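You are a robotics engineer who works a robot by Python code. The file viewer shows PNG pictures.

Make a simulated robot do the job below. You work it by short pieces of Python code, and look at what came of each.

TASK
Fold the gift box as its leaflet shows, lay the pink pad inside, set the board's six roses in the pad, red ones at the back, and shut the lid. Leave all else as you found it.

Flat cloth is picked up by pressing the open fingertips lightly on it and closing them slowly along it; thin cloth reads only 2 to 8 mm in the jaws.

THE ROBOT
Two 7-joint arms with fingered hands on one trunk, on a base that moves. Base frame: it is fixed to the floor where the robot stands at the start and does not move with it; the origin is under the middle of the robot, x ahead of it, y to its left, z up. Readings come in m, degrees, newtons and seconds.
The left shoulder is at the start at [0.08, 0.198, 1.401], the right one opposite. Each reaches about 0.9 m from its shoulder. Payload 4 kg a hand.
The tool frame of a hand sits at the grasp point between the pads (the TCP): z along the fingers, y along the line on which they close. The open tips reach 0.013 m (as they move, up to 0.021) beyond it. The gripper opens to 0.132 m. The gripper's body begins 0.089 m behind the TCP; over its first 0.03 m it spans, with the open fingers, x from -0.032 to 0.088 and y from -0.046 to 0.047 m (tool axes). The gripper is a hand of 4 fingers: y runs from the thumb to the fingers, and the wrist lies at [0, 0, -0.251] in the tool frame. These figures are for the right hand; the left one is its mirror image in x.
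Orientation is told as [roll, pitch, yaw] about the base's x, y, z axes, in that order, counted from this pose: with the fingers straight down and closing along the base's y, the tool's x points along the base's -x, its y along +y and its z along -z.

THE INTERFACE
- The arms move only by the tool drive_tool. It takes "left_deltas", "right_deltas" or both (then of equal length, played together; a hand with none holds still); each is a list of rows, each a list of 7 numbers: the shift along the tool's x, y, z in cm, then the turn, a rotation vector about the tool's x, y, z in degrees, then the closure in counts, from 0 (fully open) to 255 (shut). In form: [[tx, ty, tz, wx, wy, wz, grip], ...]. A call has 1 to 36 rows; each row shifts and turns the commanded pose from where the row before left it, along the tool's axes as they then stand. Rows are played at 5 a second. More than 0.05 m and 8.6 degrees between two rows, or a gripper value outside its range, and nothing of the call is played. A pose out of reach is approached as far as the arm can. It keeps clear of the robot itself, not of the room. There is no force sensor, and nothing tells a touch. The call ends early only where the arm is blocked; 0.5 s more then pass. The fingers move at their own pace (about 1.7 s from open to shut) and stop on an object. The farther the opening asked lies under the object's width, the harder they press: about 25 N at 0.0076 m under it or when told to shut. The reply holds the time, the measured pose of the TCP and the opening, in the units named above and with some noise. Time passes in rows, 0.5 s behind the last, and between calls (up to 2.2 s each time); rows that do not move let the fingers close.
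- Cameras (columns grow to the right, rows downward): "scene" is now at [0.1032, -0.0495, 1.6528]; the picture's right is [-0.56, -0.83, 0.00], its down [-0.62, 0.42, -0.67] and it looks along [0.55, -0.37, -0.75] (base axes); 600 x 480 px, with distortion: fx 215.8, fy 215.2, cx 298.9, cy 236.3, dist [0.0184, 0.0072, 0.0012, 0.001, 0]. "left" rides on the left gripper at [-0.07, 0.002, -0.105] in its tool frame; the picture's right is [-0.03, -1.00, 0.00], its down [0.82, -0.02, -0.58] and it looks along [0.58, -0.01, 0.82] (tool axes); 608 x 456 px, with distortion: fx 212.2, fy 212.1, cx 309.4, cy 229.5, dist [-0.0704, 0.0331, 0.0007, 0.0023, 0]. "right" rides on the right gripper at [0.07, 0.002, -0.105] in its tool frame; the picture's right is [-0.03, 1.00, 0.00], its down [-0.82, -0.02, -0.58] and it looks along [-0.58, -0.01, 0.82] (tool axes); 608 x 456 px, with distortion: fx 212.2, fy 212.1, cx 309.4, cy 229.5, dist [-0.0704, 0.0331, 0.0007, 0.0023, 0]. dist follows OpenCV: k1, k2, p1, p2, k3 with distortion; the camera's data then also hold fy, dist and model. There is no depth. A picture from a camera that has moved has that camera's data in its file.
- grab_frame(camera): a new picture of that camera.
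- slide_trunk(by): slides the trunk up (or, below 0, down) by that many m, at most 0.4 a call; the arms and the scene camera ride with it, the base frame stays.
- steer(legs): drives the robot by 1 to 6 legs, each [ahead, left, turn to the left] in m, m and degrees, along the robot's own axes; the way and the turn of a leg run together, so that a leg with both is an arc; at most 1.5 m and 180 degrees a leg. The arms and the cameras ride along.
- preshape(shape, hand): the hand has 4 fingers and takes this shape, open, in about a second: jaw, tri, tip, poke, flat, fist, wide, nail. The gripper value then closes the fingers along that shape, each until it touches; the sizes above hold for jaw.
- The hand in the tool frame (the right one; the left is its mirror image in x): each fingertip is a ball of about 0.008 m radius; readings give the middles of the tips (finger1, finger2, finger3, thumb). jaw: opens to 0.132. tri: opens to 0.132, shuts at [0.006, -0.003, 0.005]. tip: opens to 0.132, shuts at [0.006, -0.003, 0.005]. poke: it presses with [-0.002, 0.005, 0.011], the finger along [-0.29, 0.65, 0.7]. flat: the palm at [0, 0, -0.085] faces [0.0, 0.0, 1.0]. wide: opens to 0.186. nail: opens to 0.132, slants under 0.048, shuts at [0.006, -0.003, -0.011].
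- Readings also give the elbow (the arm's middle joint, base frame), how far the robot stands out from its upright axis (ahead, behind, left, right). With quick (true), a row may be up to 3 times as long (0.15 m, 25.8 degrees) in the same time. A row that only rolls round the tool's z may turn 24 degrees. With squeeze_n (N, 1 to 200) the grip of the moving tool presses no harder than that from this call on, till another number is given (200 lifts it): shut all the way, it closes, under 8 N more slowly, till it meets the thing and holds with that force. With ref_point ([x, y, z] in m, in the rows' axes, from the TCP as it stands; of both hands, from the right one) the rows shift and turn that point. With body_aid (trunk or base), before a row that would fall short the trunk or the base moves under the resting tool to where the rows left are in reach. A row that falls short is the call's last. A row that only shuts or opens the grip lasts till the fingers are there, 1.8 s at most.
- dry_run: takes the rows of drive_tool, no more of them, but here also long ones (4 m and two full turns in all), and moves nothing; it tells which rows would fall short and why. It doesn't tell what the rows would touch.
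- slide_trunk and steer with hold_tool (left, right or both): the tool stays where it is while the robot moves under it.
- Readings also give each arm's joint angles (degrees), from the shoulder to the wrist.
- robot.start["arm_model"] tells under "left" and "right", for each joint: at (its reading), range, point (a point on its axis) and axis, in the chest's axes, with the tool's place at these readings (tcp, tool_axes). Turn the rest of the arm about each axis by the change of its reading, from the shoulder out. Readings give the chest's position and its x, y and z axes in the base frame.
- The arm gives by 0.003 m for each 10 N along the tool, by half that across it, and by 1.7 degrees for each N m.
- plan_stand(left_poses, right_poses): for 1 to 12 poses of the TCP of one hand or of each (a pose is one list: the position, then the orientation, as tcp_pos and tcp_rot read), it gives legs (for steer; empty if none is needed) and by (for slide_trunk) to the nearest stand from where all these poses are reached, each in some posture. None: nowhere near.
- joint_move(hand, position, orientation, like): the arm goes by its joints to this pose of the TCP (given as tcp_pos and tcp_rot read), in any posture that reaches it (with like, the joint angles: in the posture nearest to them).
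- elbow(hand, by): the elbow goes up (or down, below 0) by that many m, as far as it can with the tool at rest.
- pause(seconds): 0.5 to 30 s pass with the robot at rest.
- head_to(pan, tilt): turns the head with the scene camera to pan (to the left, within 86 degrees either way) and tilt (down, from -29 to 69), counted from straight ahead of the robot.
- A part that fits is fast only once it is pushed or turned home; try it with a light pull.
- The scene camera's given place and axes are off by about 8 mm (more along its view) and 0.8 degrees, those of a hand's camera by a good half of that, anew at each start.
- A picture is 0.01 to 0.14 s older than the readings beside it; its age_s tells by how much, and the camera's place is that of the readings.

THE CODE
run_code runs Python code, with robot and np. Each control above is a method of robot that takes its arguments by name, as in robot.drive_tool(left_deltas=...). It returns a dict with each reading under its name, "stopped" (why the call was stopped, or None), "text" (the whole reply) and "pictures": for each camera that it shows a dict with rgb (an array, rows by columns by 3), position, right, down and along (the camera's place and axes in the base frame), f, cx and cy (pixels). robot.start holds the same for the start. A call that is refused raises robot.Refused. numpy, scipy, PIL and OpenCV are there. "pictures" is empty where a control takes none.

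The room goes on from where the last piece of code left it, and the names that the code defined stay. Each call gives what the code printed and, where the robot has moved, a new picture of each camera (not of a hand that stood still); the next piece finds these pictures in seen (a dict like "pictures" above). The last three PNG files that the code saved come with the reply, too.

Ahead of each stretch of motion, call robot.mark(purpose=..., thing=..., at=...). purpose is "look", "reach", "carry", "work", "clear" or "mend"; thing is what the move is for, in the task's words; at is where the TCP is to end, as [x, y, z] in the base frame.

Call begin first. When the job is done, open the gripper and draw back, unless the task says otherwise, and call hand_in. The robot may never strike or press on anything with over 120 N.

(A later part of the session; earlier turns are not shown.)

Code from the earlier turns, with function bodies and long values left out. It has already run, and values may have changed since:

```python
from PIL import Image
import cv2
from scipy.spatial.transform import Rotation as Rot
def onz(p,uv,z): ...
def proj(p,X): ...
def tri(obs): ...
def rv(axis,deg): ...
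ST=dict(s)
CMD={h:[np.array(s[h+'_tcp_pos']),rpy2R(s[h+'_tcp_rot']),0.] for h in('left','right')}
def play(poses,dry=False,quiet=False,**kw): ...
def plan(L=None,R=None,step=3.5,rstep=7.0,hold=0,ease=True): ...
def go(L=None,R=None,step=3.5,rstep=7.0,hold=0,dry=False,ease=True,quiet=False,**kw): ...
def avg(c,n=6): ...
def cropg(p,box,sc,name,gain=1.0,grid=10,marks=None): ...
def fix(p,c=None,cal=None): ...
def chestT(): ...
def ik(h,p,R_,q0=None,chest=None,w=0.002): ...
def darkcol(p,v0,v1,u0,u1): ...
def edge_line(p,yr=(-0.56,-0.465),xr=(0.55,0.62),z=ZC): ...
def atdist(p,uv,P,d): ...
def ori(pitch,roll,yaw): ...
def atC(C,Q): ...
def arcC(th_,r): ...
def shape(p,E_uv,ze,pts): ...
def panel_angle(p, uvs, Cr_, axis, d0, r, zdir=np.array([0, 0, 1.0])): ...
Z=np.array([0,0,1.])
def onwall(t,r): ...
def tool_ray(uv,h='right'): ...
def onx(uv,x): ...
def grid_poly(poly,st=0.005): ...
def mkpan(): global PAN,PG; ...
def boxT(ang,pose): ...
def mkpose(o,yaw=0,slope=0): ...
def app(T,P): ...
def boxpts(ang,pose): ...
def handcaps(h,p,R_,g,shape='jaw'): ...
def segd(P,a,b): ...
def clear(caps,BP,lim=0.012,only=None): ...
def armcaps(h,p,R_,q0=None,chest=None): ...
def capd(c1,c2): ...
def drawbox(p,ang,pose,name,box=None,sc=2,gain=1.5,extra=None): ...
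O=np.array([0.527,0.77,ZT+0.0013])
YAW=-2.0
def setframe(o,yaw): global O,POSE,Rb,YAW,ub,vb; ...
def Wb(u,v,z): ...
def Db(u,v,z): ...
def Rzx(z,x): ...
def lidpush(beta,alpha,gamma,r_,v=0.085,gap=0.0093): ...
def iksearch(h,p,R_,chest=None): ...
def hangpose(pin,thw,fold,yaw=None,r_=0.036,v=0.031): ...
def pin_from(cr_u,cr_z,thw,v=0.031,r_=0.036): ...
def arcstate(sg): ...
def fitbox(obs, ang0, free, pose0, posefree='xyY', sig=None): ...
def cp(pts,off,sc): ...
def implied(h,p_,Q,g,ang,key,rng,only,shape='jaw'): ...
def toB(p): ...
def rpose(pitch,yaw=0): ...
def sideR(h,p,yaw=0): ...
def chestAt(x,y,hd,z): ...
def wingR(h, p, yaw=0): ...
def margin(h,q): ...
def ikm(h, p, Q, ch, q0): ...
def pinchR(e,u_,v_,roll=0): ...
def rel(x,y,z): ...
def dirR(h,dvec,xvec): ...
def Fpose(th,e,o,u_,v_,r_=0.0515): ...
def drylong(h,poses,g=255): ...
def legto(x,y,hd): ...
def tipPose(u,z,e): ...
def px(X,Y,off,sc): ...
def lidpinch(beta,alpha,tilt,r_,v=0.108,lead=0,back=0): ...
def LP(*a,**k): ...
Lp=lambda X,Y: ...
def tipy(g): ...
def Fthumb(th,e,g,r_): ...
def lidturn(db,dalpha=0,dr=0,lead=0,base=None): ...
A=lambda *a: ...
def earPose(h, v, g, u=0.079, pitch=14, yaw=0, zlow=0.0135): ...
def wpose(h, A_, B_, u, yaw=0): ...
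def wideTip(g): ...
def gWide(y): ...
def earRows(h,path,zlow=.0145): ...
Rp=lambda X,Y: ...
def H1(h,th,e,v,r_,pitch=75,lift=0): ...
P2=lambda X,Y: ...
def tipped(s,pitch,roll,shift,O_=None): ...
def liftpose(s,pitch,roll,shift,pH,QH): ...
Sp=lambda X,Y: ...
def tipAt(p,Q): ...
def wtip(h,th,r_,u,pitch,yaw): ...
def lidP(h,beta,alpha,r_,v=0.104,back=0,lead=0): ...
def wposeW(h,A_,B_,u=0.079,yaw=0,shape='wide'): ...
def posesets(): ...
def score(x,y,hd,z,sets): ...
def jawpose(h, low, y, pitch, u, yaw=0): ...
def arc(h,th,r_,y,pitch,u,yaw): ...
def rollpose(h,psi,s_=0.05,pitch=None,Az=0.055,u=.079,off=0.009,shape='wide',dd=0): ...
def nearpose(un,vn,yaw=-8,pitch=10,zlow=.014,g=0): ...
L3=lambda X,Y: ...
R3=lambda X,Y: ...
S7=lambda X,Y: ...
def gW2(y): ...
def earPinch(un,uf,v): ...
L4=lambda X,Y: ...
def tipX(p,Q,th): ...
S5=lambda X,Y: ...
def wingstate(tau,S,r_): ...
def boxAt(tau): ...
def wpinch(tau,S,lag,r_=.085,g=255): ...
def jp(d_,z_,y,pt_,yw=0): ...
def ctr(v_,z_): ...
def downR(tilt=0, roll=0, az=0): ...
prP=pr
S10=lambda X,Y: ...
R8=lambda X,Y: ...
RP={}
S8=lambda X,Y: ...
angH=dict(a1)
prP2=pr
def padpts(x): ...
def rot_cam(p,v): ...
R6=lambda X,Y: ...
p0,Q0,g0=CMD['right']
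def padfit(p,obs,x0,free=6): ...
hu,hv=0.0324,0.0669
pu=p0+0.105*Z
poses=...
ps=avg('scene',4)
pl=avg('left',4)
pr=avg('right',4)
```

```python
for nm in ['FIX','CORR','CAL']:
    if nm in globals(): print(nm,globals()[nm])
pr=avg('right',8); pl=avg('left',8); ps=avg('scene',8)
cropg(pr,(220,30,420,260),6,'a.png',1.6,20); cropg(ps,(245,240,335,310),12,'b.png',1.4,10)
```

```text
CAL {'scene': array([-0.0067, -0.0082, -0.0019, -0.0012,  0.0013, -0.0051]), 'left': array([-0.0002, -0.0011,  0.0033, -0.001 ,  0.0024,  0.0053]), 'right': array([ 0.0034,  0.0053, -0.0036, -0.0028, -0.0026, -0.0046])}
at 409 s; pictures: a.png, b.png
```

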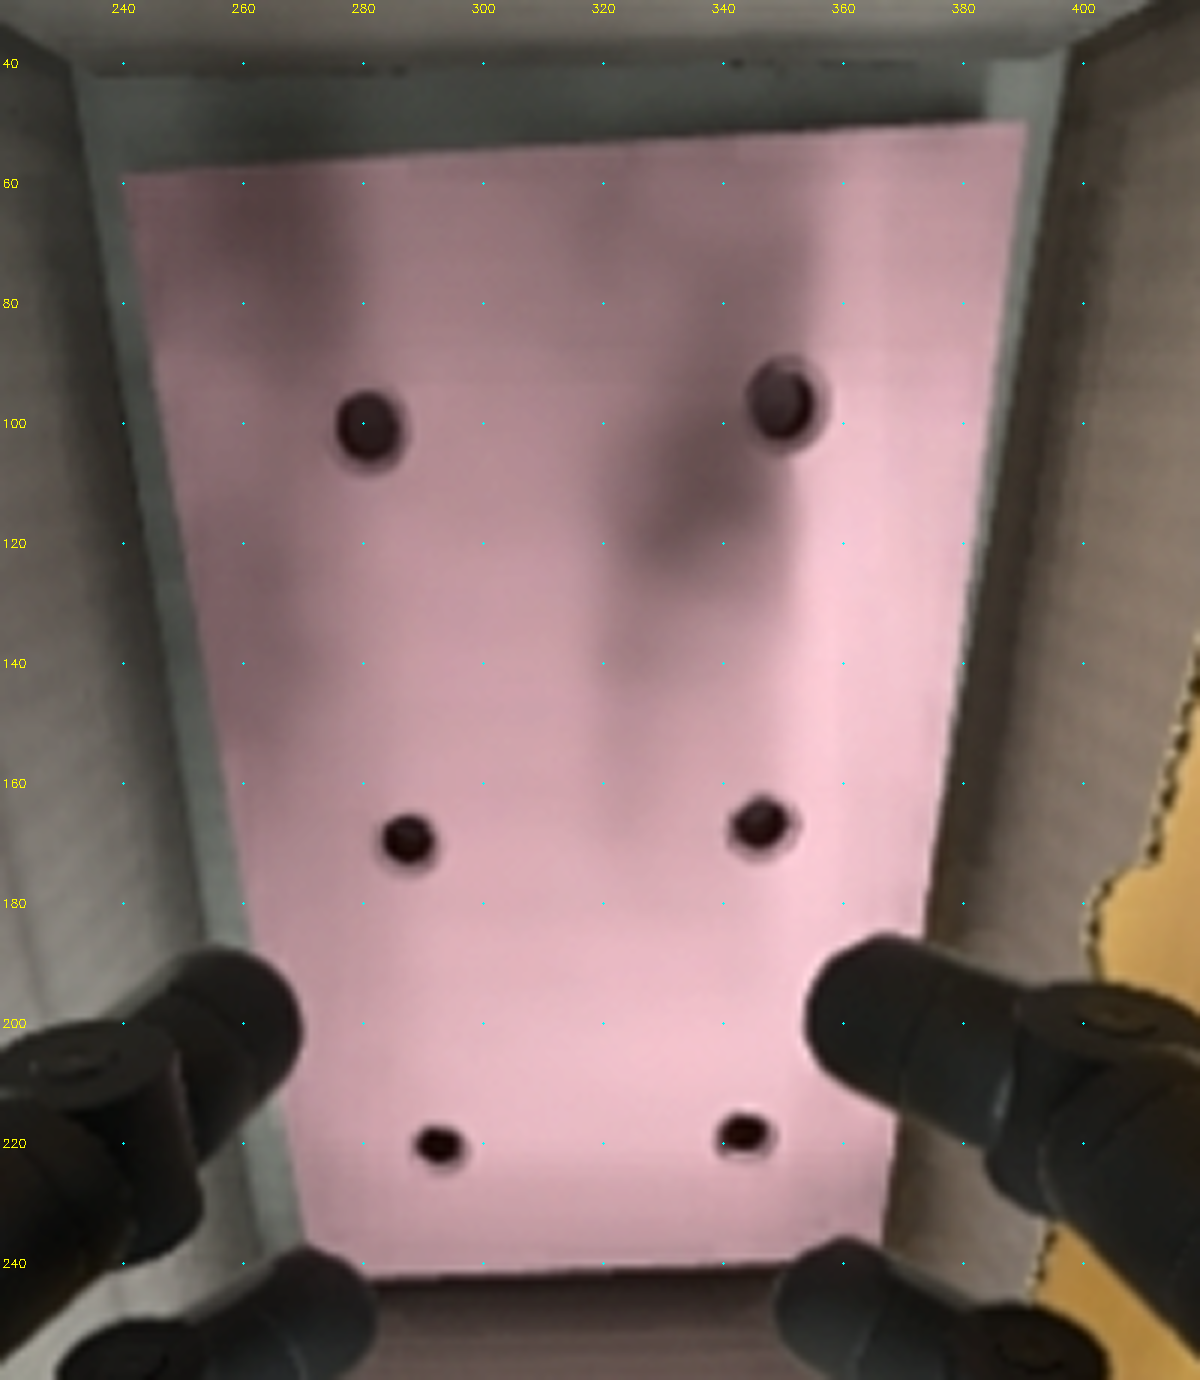

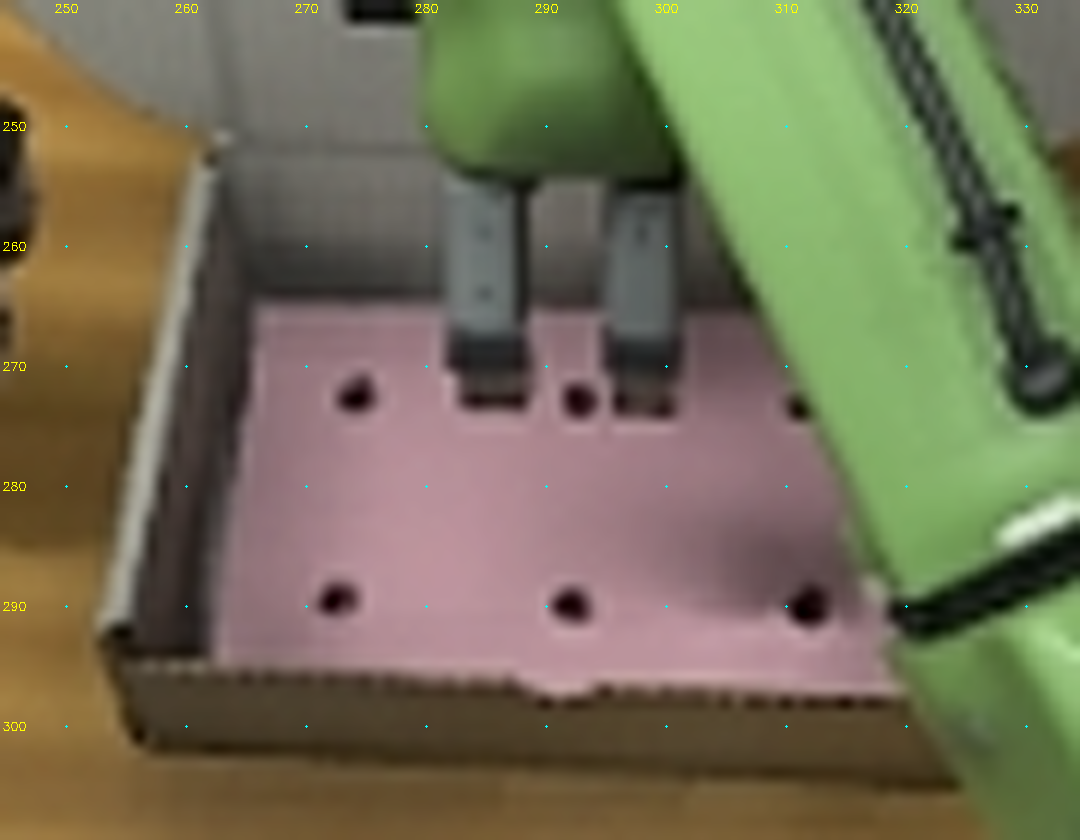

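```python
pa=lambda X,Y:px(X,Y,(220,30),6)
obsR=[((hu,-hv),pa(371,431)),((-hu,-hv),pa(785,405)),((hu,0),pa(409,845)),((-hu,0),pa(763,828)),((hu,hv),pa(441,1151)),((-hu,hv),pa(745,1137)),((0.06425,-0.1),pa(122,175)),((-0.06425,-0.1),pa(1027,121))]
xR=padfit(pr,obsR,[0.755,0.623,0.78,-2,0,0])
pb=lambda X,Y:px(X,Y,(245,240),12)
obsS=[((hu,hv),pb(356,395)),((hu,0),pb(579,400)),((-hu,hv),pb(337,597)),((-hu,0),pb(571,604)),((-hu,-hv),pb(808,607))]
xS=padfit(ps,obsS,[0.755,0.623,0.78,-2,0,0],4)
print('scene on z',onz(fix(ps),np.array([o[1] for o in obsS]),0.783).round(4))
print('right on z',onz(fix(pr),np.array([o[1] for o in obsR]),0.783).round(4))
cropg(pl,(0,80,220,240),5,'a.png',1.1,20)
```

```text
pad top centre [0.7465 0.6286 0.7856] yaw,pitch,roll [-0.7 -0.4  0.3] res 0.6
pad top centre [0.7401 0.6279 0.7973] yaw,pitch,roll [-1.  0.  0.] res 0.2
scene on z [[0.7824 0.6965 0.783 ]
 [0.7809 0.6284 0.783 ]
 [0.7159 0.6967 0.783 ]
 [0.714  0.629  0.783 ]
 [0.7134 0.5608 0.783 ]]
right on z [[0.778  0.562  0.783 ]
 [0.7132 0.5621 0.783 ]
 [0.7793 0.6296 0.783 ]
 [0.714  0.6301 0.783 ]
 [0.78   0.6971 0.783 ]
 [0.715  0.6975 0.783 ]
 [0.8099 0.5274 0.783 ]
 [0.6807 0.5289 0.783 ]]
at 409 s; pictures: a.png
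```

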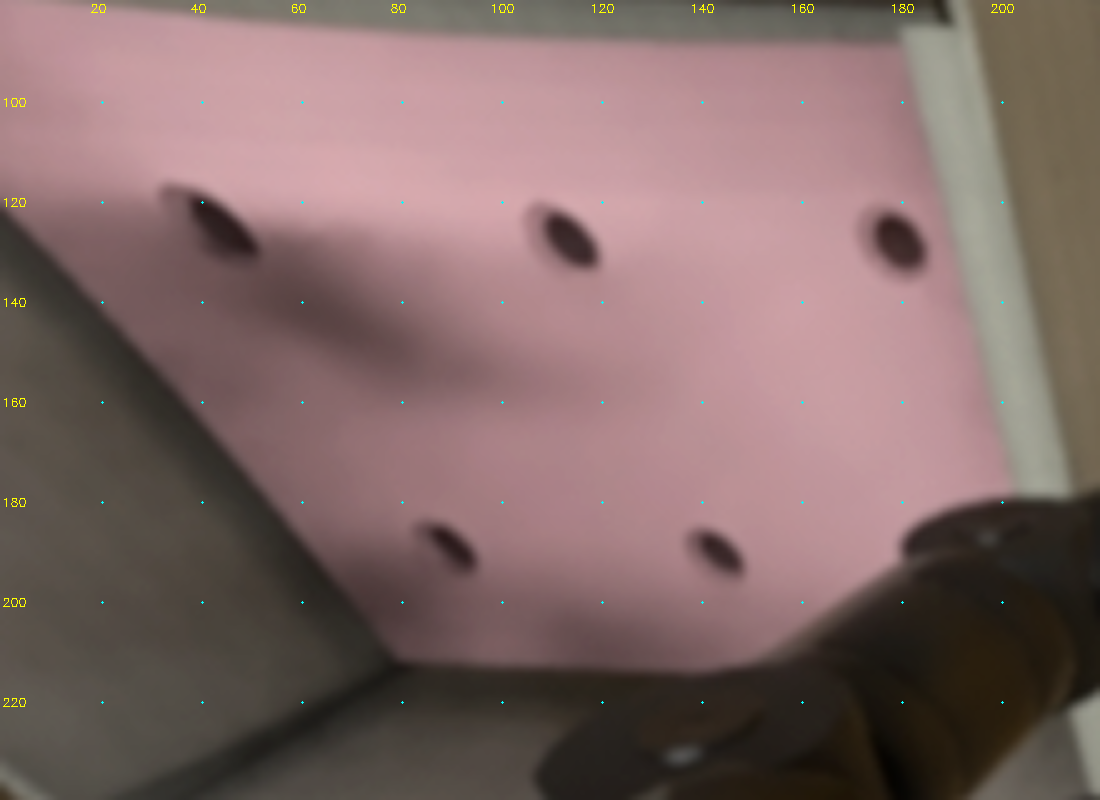

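```python
pc_=lambda X,Y:px(X,Y,(0,80),5)
obsL=[((-hu,-hv),pc_(209,221)),((-hu,0),pc_(563,236)),((-hu,hv),pc_(893,241)),((hu,-hv),pc_(446,546)),((hu,0),pc_(714,552)),((0.06425,-0.1),pc_(395,661))]
xL=padfit(pl,obsL,[0.755,0.623,0.78,-2,0,0])
print('left on z',onz(fix(pl),np.array([o[1] for o in obsL]),0.783).round(4))
cropg(pr,(160,0,480,300),4,'a.png',1.6,20); cropg(ps,(235,195,355,310),9,'b.png',1.4,10); cropg(pl,(0,20,300,360),4,'c.png',1.3,20)
```

```text
pad top centre [0.7486 0.6304 0.7865] yaw,pitch,roll [-0.6 -0.4 -0.1] res 0.6
left on z [[0.7159 0.5592 0.783 ]
 [0.7163 0.6277 0.783 ]
 [0.7176 0.6952 0.783 ]
 [0.7823 0.5585 0.783 ]
 [0.7825 0.6264 0.783 ]
 [0.8146 0.5228 0.783 ]]
at 409 s; pictures: a.png, b.png, c.png
```

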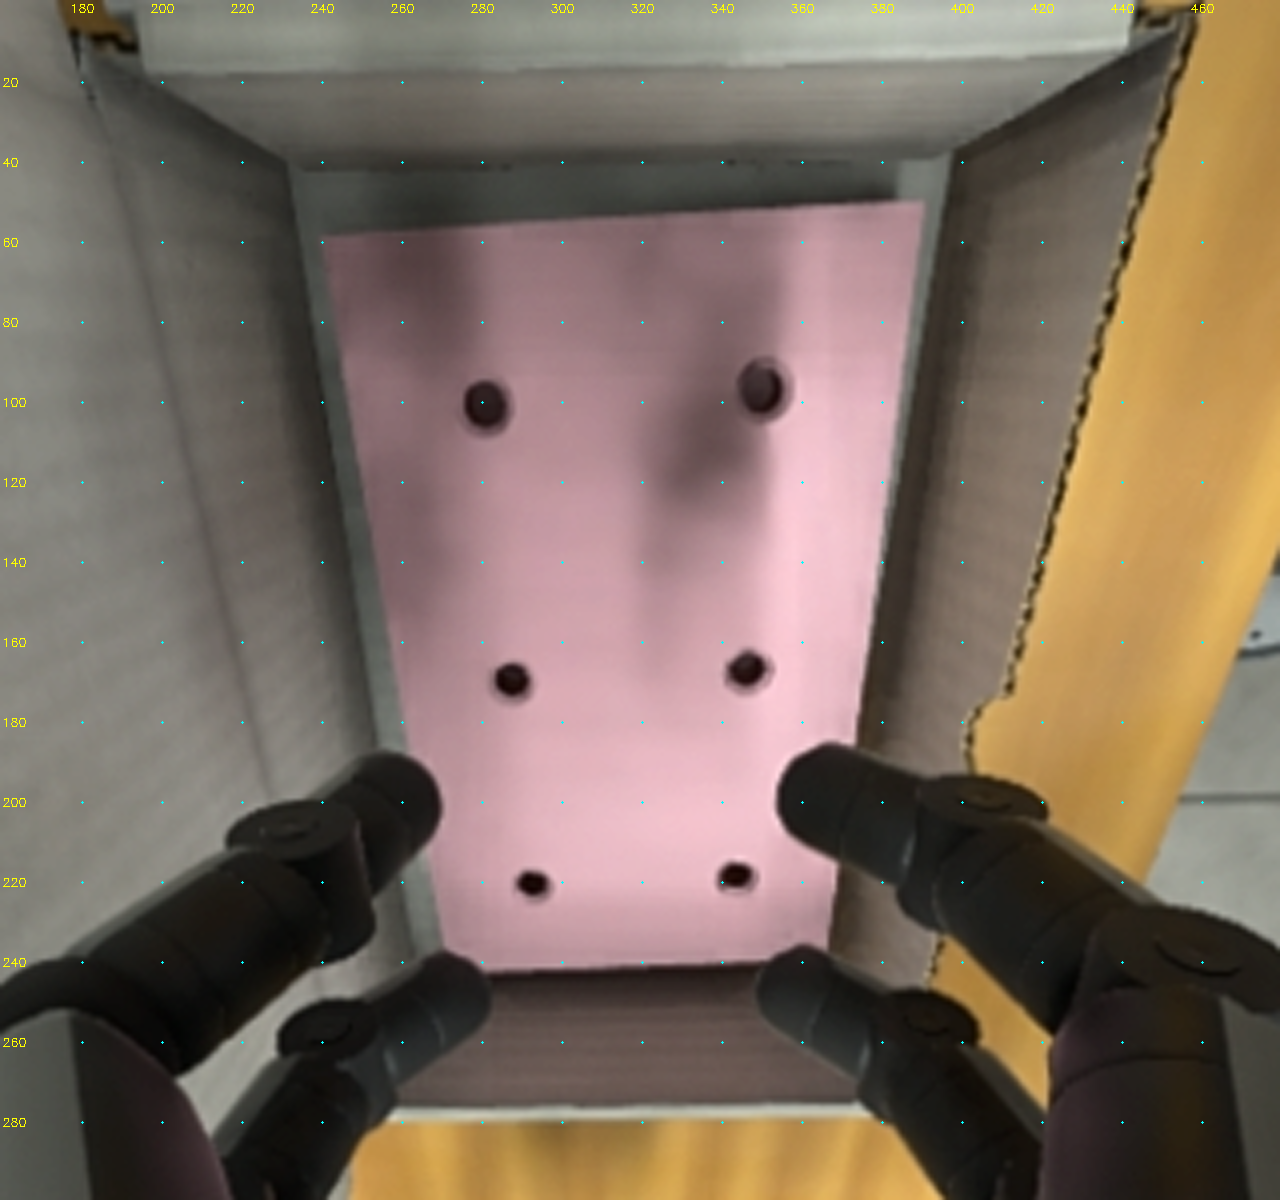

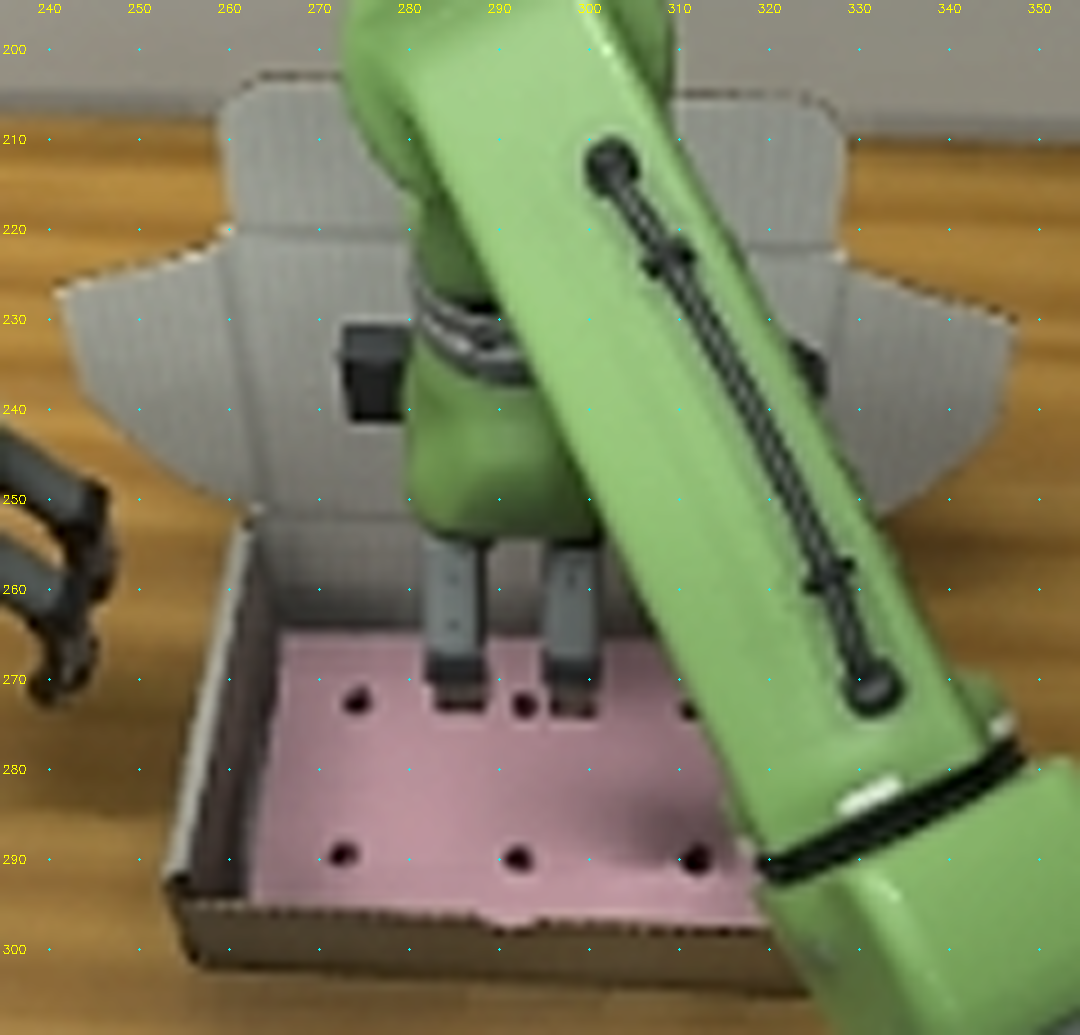

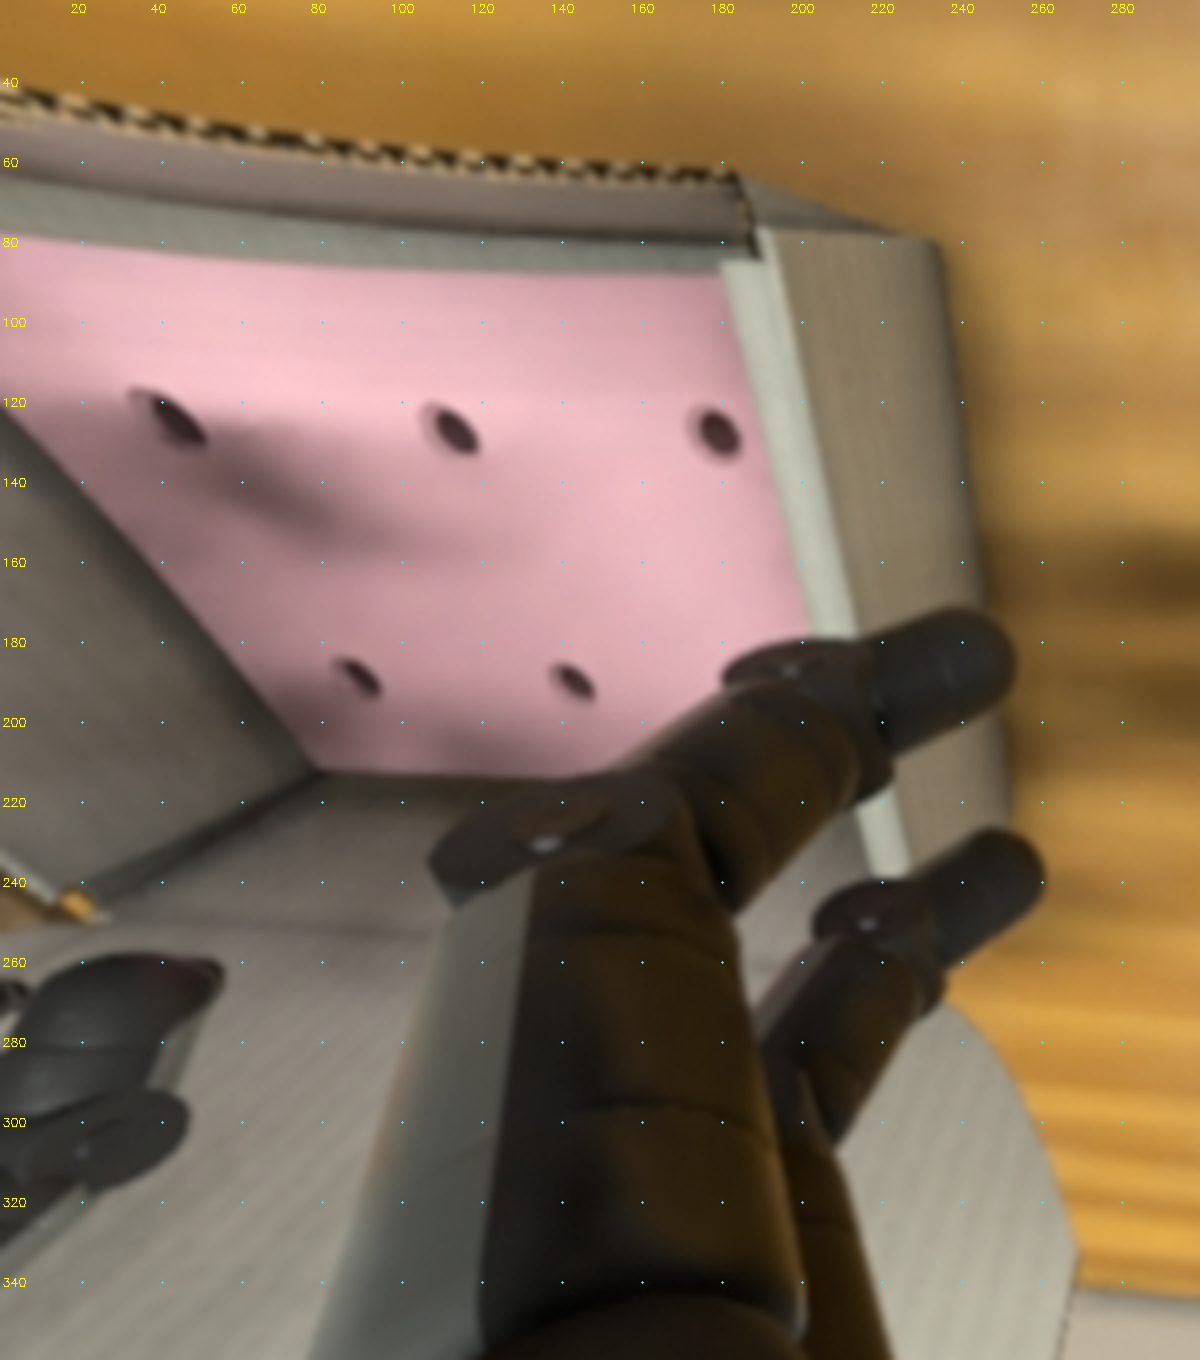

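```python
pA=lambda X,Y:px(X,Y,(160,0),4); pB=lambda X,Y:px(X,Y,(235,195),9); pC=lambda X,Y:px(X,Y,(0,20),4)
qR=fix(pr)
print('floor corners right',onz(qR,np.array([pA(302,170),pA(897,158),pA(286,165),pA(950,155)]),0.763).round(4))
print('roll inner top edge right',onz(qR,np.array([pA(143,73),pA(1128,50)]),0.835).round(4))
print('left roll inner/outer',onz(qR,np.array([pA(400,1106),pA(850,1101),pA(400,1122),pA(850,1116)]),0.835).round(4))
print('F top',onz(qR,np.array([pA(1190,20),pA(1010,690),pA(930,985)]),0.834).round(4))
print('B top',onz(qR,np.array([pA(78,50),pA(268,780)]),0.834).round(4))
qL=fix(pl)
print('L: F top',onz(qL,np.array([pC(738,178),pC(0,92)]),0.834).round(4),'roll',onz(qL,np.array([pC(720,260),pC(775,227),pC(880,878),pC(910,870)]),0.835).round(4))
obs=[(ps,'Dl',(0.3555,0.174),pB(54,292)),(ps,'Dr',(0.3555,-0.174),pB(1019,320)),(ps,'L',(0.3835,0.108),pB(228,230)),(ps,'L',(0.3835,-0.108),pB(840,250)),
     (ps,'base',(0,0.122),pB(198,966)),(ps,'F',(-0.072,0.119),pB(180,899)),
     (pl,'F',(-0.072,0.119),pC(745,178)),(pl,'base',(0,0.122),pC(938,243)),(pl,'B',(0.2305,-0.119),pC(100,920)),
     (pr,'F',(-0.072,-0.119),pA(1192,18)),(pr,'B',(0.2305,-0.119),pA(76,45))]
psn,an,Tn=fitbox(obs,angH,['F','B','L'],(O[0],O[1],O[2],YAW,0,0))
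```

```text
floor corners right [[0.8165 0.5134 0.763 ]
 [0.682  0.5192 0.763 ]
 [0.8199 0.5123 0.763 ]
 [0.6702 0.5194 0.763 ]]
roll inner top edge right [[0.8194 0.512  0.835 ]
 [0.6695 0.5186 0.835 ]]
left roll inner/outer [[0.8225 0.7402 0.835 ]
 [0.6858 0.7465 0.835 ]
 [0.8239 0.7473 0.835 ]
 [0.685  0.7532 0.835 ]]
F top [[0.6611 0.5162 0.834 ]
 [0.6647 0.6192 0.834 ]
 [0.6686 0.7027 0.834 ]]
B top [[0.8286 0.5092 0.834 ]
 [0.8328 0.6311 0.834 ]]
L: F top [[0.6743 0.7471 0.834 ]
 [0.6698 0.6438 0.834 ]] roll [[0.6845 0.741  0.835 ]
 [0.6805 0.7516 0.835 ]
 [0.8084 0.7367 0.835 ]
 [0.8056 0.745  0.835 ]]
pose [ 0.6761  0.6339  0.7611 -2.4671  0.      0.    ] {'F': 82.9, 'B': 89.0, 'L': -4.2} res [0.9 0.6 1.1 0.6 0.8 1.4 8.2 6.4 4.  4.8 1.1]
at 409 s; pictures: none, as the robot has not moved
```

```python
setframe((0.6742,0.6325,0.7611),-2.45); angH.update(F=83.5,B=87.5,L=-2.5)
PADC=np.array([0.7467,0.6290,0.7845]); PADY=-0.7
def holes():
    Rm=rv(Z,PADY); return {a+b:PADC+Rm@np.array([s*hu,t*hv,0]) for a,s in(('F',-1),('B',1)) for b,t in(('L',1),('M',0),('R',-1))}
HO=holes(); print(HO)
Qr=downR(0,88.5)
ch=chestT(); q0=np.array(ST['right_joint angles'])
BP=boxpts(angH,POSE)
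for k,h_ in HO.items():
    for z in(0.826,0.91):
        p=np.r_[h_[:2],z]; q,e=ikm('right',p,Qr,ch,q0); print(k,z,round(e,2),margin('right',q).min().round(0),q.round(0),clear(handcaps('right',p,Qr,185,'jaw'),BP,0.012))
for k,h_ in RP.items():
    for z in(0.826,0.91):
        p=np.r_[h_[:2],z]; q,e=ikm('right',p,Qr,ch,q0); print(k,z,round(e,2),margin('right',q).min().round(0),q.round(0))
cropg(ps,(355,228,430,275),14,'a.png',1.3,10)
```

```text
{'FL': array([0.7151, 0.6963, 0.7845]), 'FM': array([0.7143, 0.6294, 0.7845]), 'FR': array([0.7135, 0.5625, 0.7845]), 'BL': array([0.7799, 0.6955, 0.7845]), 'BM': array([0.7791, 0.6286, 0.7845]), 'BR': array([0.7783, 0.5617, 0.7845])}
FL 0.826 0.0 26.0 [ -39.   -1.   69.   39.   50. -135.  -89.] {'F': (0.6, '-f2')}
FL 0.91 0.03 13.0 [ -39.    1.   82.   30.   61. -149.  -78.] {}
FM 0.826 0.0 23.0 [ -32.  -11.   72.   49.   55. -141.  -92.] {'F': (2.4, '-f2')}
FM 0.91 0.05 5.0 [ -32.  -11.   90.   36.   66. -155.  -81.] {}
FR 0.826 0.01 19.0 [ -24.  -20.   75.   56.   58. -145.  -97.] {'F': (4.3, '-f2')}
FR 0.91 0.07 0.0 [ -24.  -22.   95.   43.   70. -159.  -85.] {}
BL 0.826 0.0 28.0 [ -34.   15.   57.   30.   46. -128.  -98.] {'B': (11.5, '+t2'), 'L': (3.4, '+t1')}
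BL 0.91 0.01 21.0 [ -34.   18.   68.   24.   56. -143.  -88.] {'L': (10.8, '+t1')}
BM 0.826 0.0 26.0 [ -28.    3.   69.   31.   47. -130. -104.] {'B': (9.5, '+t2'), 'L': (1.4, '+t1')}
BM 0.91 0.02 17.0 [ -28.    7.   78.   27.   59. -147.  -92.] {'L': (8.8, '+t1')}
BR 0.826 0.0 26.0 [ -20.   -3.   68.   44.   53. -138. -105.] {'B': (7.6, '+t2'), 'L': (-0.4, '+t1')}
BR 0.91 0.03 11.0 [ -20.   -2.   84.   32.   63. -151.  -95.] {'L': (6.9, '+t1')}
FL 0.826 0.0 27.0 [  11.    8.   65.   29.   46. -129. -143.]
FL 0.91 0.01 19.0 [  11.   12.   74.   26.   58. -145. -132.]
FM 0.826 0.0 25.0 [  17.   14.   55.   37.   49. -133. -147.]
FM 0.91 0.01 21.0 [  17.   15.   71.   24.   56. -143. -139.]
FR 0.826 0.0 24.0 [  23.   25.   33.   51.   54. -140. -148.]
FR 0.91 0.01 22.0 [  23.   22.   63.   25.   56. -142. -146.]
BL 0.826 0.0 25.0 [  10.   31.   41.   27.   43. -123. -146.]
BL 0.91 0.0 25.0 [  10.   34.   48.   27.   54. -139. -135.]
BM 0.826 0.0 25.0 [  16.   38.   22.   43.   47. -130. -147.]
BM 0.91 0.0 25.0 [  16.   37.   45.   27.   53. -138. -141.]
BR 0.826 0.01 19.0 [  21.   52.   -2.   52.   47. -129. -153.]
BR 0.91 0.0 25.0 [  21.   45.   32.   32.   53. -138. -147.]
at 409 s; pictures: a.png
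```

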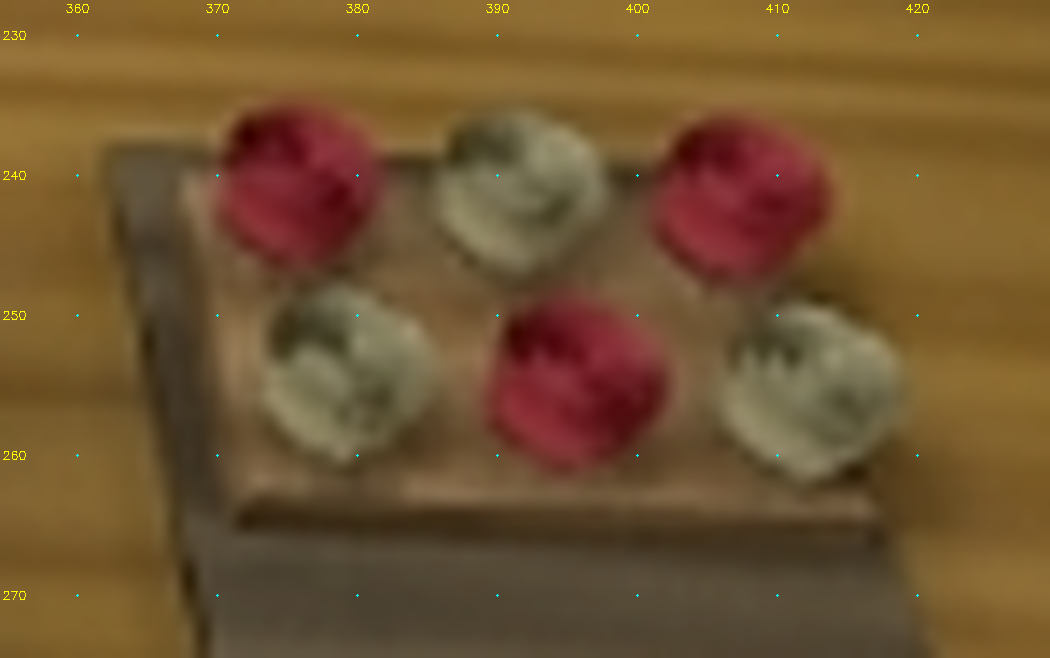

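```python
def rounded(pts,r=0.05,n=6):
    pts=[np.array(p,float) for p in pts]; out=[]
    for i in range(1,len(pts)-1):
        a,b,c=pts[i-1:i+2]; ri=r[i-1] if hasattr(r,'__len__') else r
        la,lc=np.linalg.norm(a-b),np.linalg.norm(c-b)
        A_=b+(a-b)*min(ri/la,1 if i==1 else .5); C_=b+(c-b)*min(ri/lc,1 if i==len(pts)-2 else .5)
        out+=[(1-t)**2*A_+2*t*(1-t)*b+t*t*C_ for t in np.linspace(0,1,n)]
    out.append(pts[-1]); res=[]; last=pts[0]
    for p in out:
        if np.linalg.norm(p-last)>1e-4: res.append(p); last=p
    return res
from scipy.spatial.transform import Slerp
def path(h,pts,Q1,g1,r=0.05,f=(0,1),fg=(0,1)):
    p0,Q0,g0=CMD[h]; P=rounded([p0]+list(pts),r); s=np.cumsum([np.linalg.norm(b-a) for a,b in zip([p0]+P[:-1],P)]); s/=s[-1]
    sl=Slerp([0,1],Rot.from_matrix([Q0,Q1]))
    return [(p,sl(float(np.clip((t-f[0])/(f[1]-f[0]),0,1))).as_matrix(),g0+(g1-g0)*float(np.clip((t-fg[0])/(fg[1]-fg[0]),0,1))) for p,t in zip(P,s)]
def chk(h,wps,shape='jaw',lim=0.012,BPx=None):
    poses=plan(**{'L' if h=='left' else 'R':wps})[h]; q=np.array(ST[h+'_joint angles']); ch=chestT(); BPx=BPx or boxpts(angH,POSE)
    for i,(p,Q,g) in enumerate(poses):
        q,e=ikm(h,p,Q,ch,q); c=clear(handcaps(h,p,Q,g,shape),BPx,lim); m=margin(h,q).min()
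        if c or m<4 or e>1: print(i,p.round(3),'m',m.round(0),'e',round(e,1),c)
    print(len(poses),'rows')
QB=downR(7,88.5)
tgt=np.array([0.903,0.307,0.885])
w=path('right',[(0.77,0.40,0.915),tgt],QB,192,r=0.10)
chk('right',w,'wide')
robot.mark(purpose='reach',thing='red rose',at=[0.903,0.307,0.828])
r=go(R=w,step=4.5)
pr=avg('right',6); cropg(pr,(180,40,440,300),4,'a.png',1.4,20); print(ST['right_fingertips'])
```

```text
5 [0.777 0.436 0.911] m 7.0 e 0.0 {'Dr': (4.2, '-t1')}
12 rows
left [0.7503 0.8274 0.8872] [  4.2  -0.2 178.4] open 0.0615 err mm [ 2.8 -2.3  1.1] deg 1.0 q [7.2, -19.4, 86.8, 48.7, 74.3, -159.0, -27.2]
right [0.9029 0.3085 0.8858] [-6.9  0.1 88.7] open 0.0477 err mm [-0.1  1.5  0.8] deg 0.4 q [9.9, 23.6, 43.9, 47.3, 53.4, -137.8, -136.0]
t 412.5 base [0.2676, 0.5977, 0.3] chest [0.272, 0.5973, 1.2254]
[[0.0178, 0.0315, 0.005], [-0.0177, 0.0313, 0.0047], [-0.0182, -0.0308, 0.0055], [0.0179, -0.0319, 0.0049]]
at 412 s; pictures: scene, right, a.png
```

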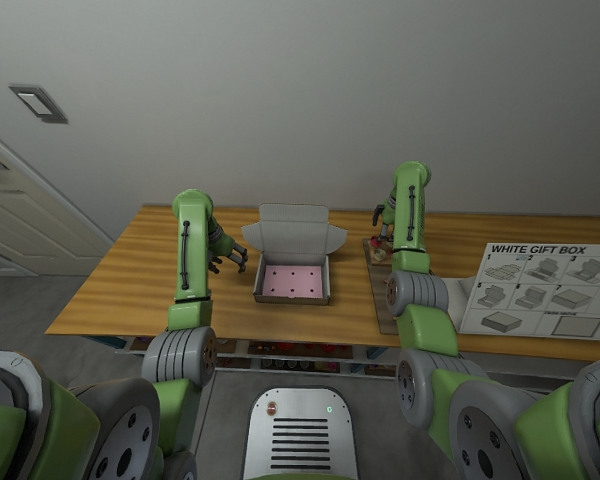

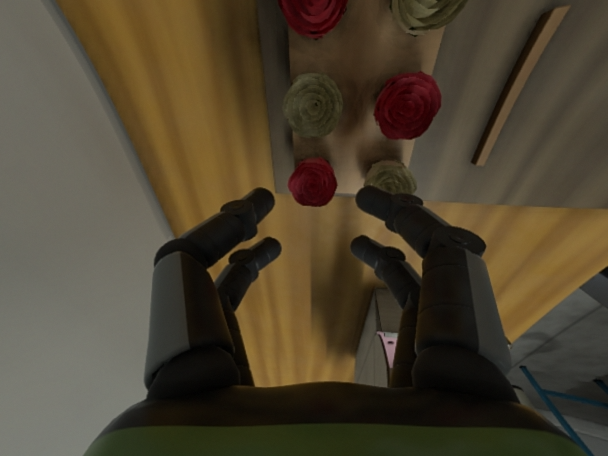

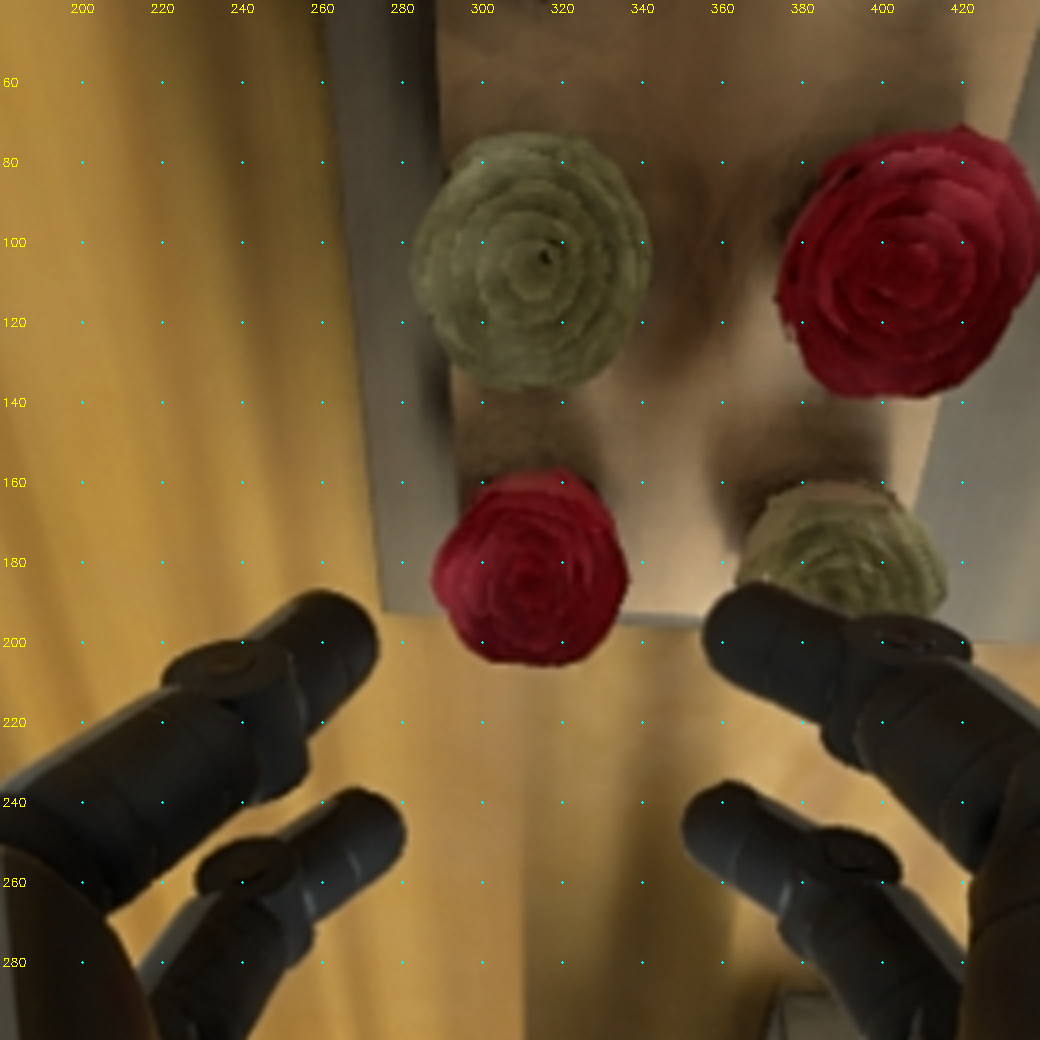

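```python
qR=fix(pr); qS=fix(ps)
pA=lambda X,Y:px(X,Y,(180,40),4); pS=lambda X,Y:px(X,Y,(355,228),14)
rR={'BL':pA(531,568),'BM':pA(532,261),'FM':pA(912,262)}
rS={'BL':pS(300,185),'BM':pS(521,191),'FM':pS(578,383),'FL':pS(348,374),'BR':pS(741,198),'FR':pS(812,390)}
for k in rR:
    X=tri([(qR,rR[k]),(qS,rS[k])]); print(k,X)
for z in(0.805,0.81,0.815,0.82,0.825):
    P=onz(qR,np.array([rR[k] for k in rR]),z); print(z,P[:,:2].round(4).tolist(),np.linalg.norm(P[0]-P[1]).round(4),np.linalg.norm(P[2]-P[1]).round(4),
      'dia',np.linalg.norm(np.diff(onz(qR,np.array([pA(433,575),pA(629,575)]),z),axis=0)).round(4),np.linalg.norm(np.diff(onz(qR,np.array([pA(412,265),pA(652,258)]),z),axis=0)).round(4))
print('top centres',onz(qR,np.array([pA(530,585),pA(535,266),pA(905,268)]),0.828).round(4))
print('scene',onz(qS,np.array([rS[k] for k in rS]),0.815).round(4))
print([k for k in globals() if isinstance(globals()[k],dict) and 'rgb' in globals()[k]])
```

```text
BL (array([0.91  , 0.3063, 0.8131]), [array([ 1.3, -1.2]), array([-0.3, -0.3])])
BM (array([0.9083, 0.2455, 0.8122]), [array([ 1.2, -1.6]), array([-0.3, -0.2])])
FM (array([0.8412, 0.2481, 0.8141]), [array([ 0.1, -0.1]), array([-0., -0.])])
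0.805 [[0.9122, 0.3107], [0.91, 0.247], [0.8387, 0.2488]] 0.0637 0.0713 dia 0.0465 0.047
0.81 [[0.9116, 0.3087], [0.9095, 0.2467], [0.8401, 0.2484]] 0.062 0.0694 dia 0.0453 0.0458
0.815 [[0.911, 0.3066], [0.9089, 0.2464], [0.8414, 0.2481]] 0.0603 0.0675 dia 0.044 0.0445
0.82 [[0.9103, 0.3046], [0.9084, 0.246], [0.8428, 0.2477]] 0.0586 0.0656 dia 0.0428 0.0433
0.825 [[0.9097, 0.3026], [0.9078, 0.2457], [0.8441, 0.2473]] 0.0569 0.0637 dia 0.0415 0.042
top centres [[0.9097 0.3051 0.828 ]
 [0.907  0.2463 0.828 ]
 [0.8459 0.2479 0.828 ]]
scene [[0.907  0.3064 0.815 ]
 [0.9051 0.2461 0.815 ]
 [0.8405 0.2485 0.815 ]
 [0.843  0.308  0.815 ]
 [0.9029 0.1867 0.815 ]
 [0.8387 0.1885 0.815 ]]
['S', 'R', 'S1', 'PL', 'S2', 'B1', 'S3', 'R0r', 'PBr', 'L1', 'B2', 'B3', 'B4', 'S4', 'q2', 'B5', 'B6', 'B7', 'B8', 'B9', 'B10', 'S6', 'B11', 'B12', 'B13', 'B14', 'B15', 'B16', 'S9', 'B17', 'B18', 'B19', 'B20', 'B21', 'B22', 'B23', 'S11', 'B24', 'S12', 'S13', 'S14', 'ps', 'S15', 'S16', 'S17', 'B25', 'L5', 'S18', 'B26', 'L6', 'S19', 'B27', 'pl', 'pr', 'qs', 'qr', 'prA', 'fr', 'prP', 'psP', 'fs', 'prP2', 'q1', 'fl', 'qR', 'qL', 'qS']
at 412 s; pictures: none, as the robot has not moved
```

```python
for nm in['prP','prP2']:
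    p_=globals()[nm]; q_=fix(p_); uv=proj(q_,np.array([[0.8412,0.2481,0.814],[0.8435,0.308,0.814],[0.839,0.188,0.814],[0.91,0.3063,0.814]])); print(nm,q_['position'].round(3),uv.round(0).tolist())
p_=prP2; q_=fix(p_)
uv=proj(q_,np.array([[0.8412,0.2481,0.814]]))[0].astype(int)
cropg(p_,(0,0,608,456),2,'a.png',1.4,50); cropg(prP,(0,0,608,456),2,'b.png',1.4,50)
```

```text
prP [0.615 0.258 0.982] [[314.0, 300.0], [361.0, 299.0], [267.0, 300.0], [356.0, 327.0]]
prP2 [0.616 0.257 0.928] [[311.0, 341.0], [367.0, 340.0], [255.0, 342.0], [360.0, 367.0]]
at 412 s; pictures: a.png, b.png
```

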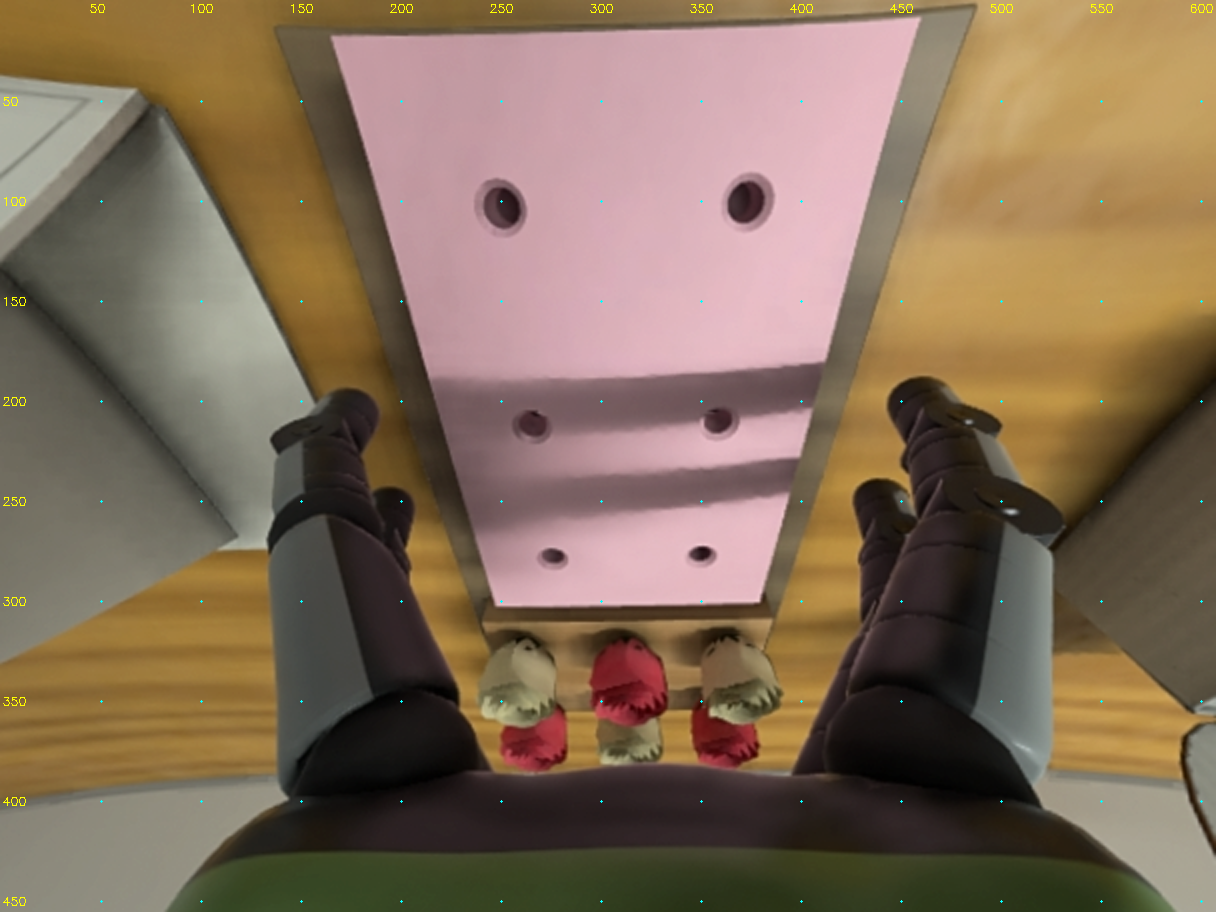

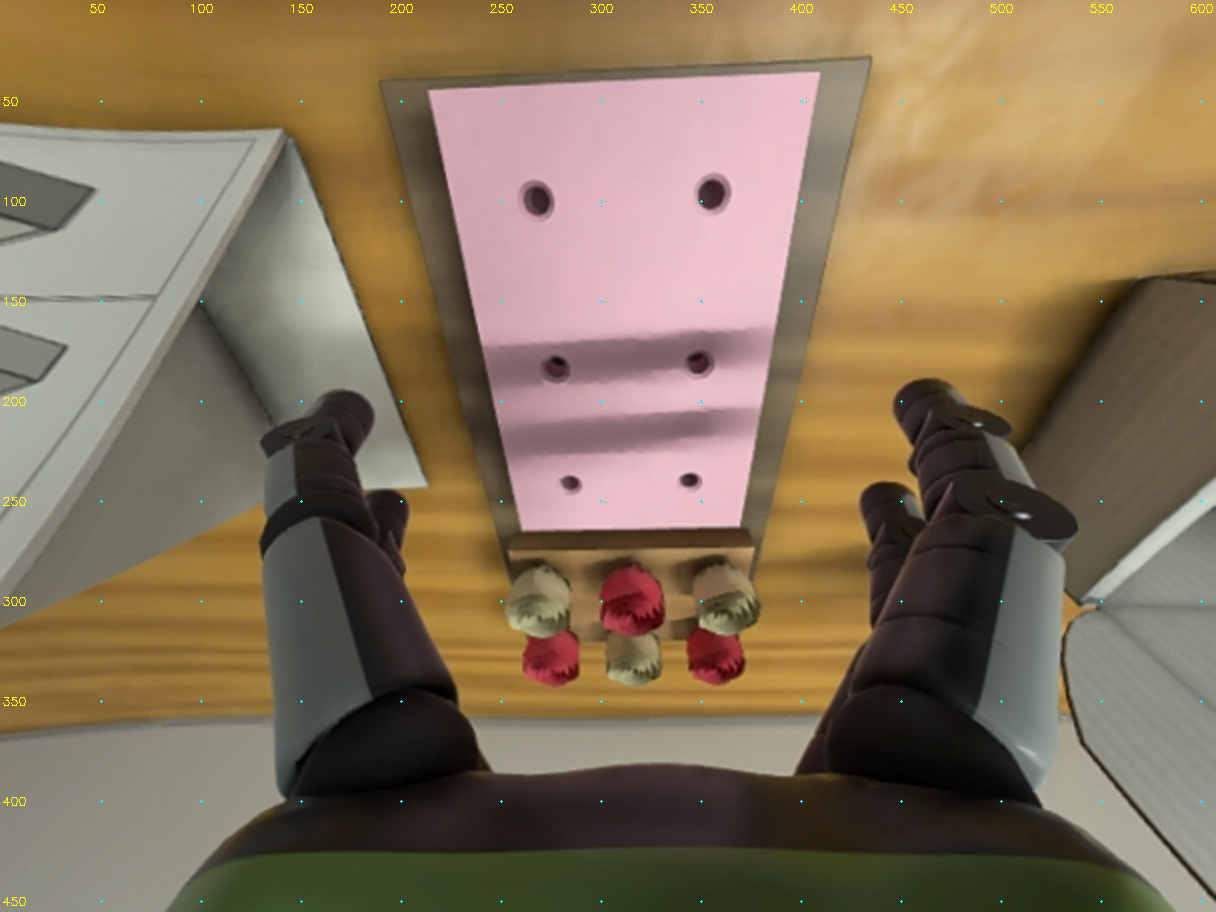

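```python
q_=fix(prP2); box=(235,300,400,392); sc=8
a=cv2.resize(np.clip(prP2['rgb'][box[1]:box[3],box[0]:box[2]]*1.6,0,255).astype('u1'),None,fx=sc,fy=sc,interpolation=cv2.INTER_CUBIC)[::-1,::-1].copy()
H_,W_=a.shape[:2]
for c in[(0.8412,0.2481)]:
    for z in(0.79,0.80,0.81,0.82,0.83):
        t=np.linspace(0,2*np.pi,40); P=np.c_[c[0]+0.021*np.cos(t),c[1]+0.021*np.sin(t),np.full(40,z)]
        uv=(proj(q_,P)-box[:2]+.5)*sc; uv=np.c_[W_-uv[:,0],H_-uv[:,1]]
        for u_,v_ in uv: cv2.circle(a,(int(u_),int(v_)),1,(0,255,255),-1)
        cv2.putText(a,str(z),(int(uv[:,0].max())+3,int(uv[uv[:,0].argmax(),1])),0,0.4,(255,255,0),1)
Image.fromarray(a).save('a.png')
```

```text
at 412 s; pictures: a.png
```

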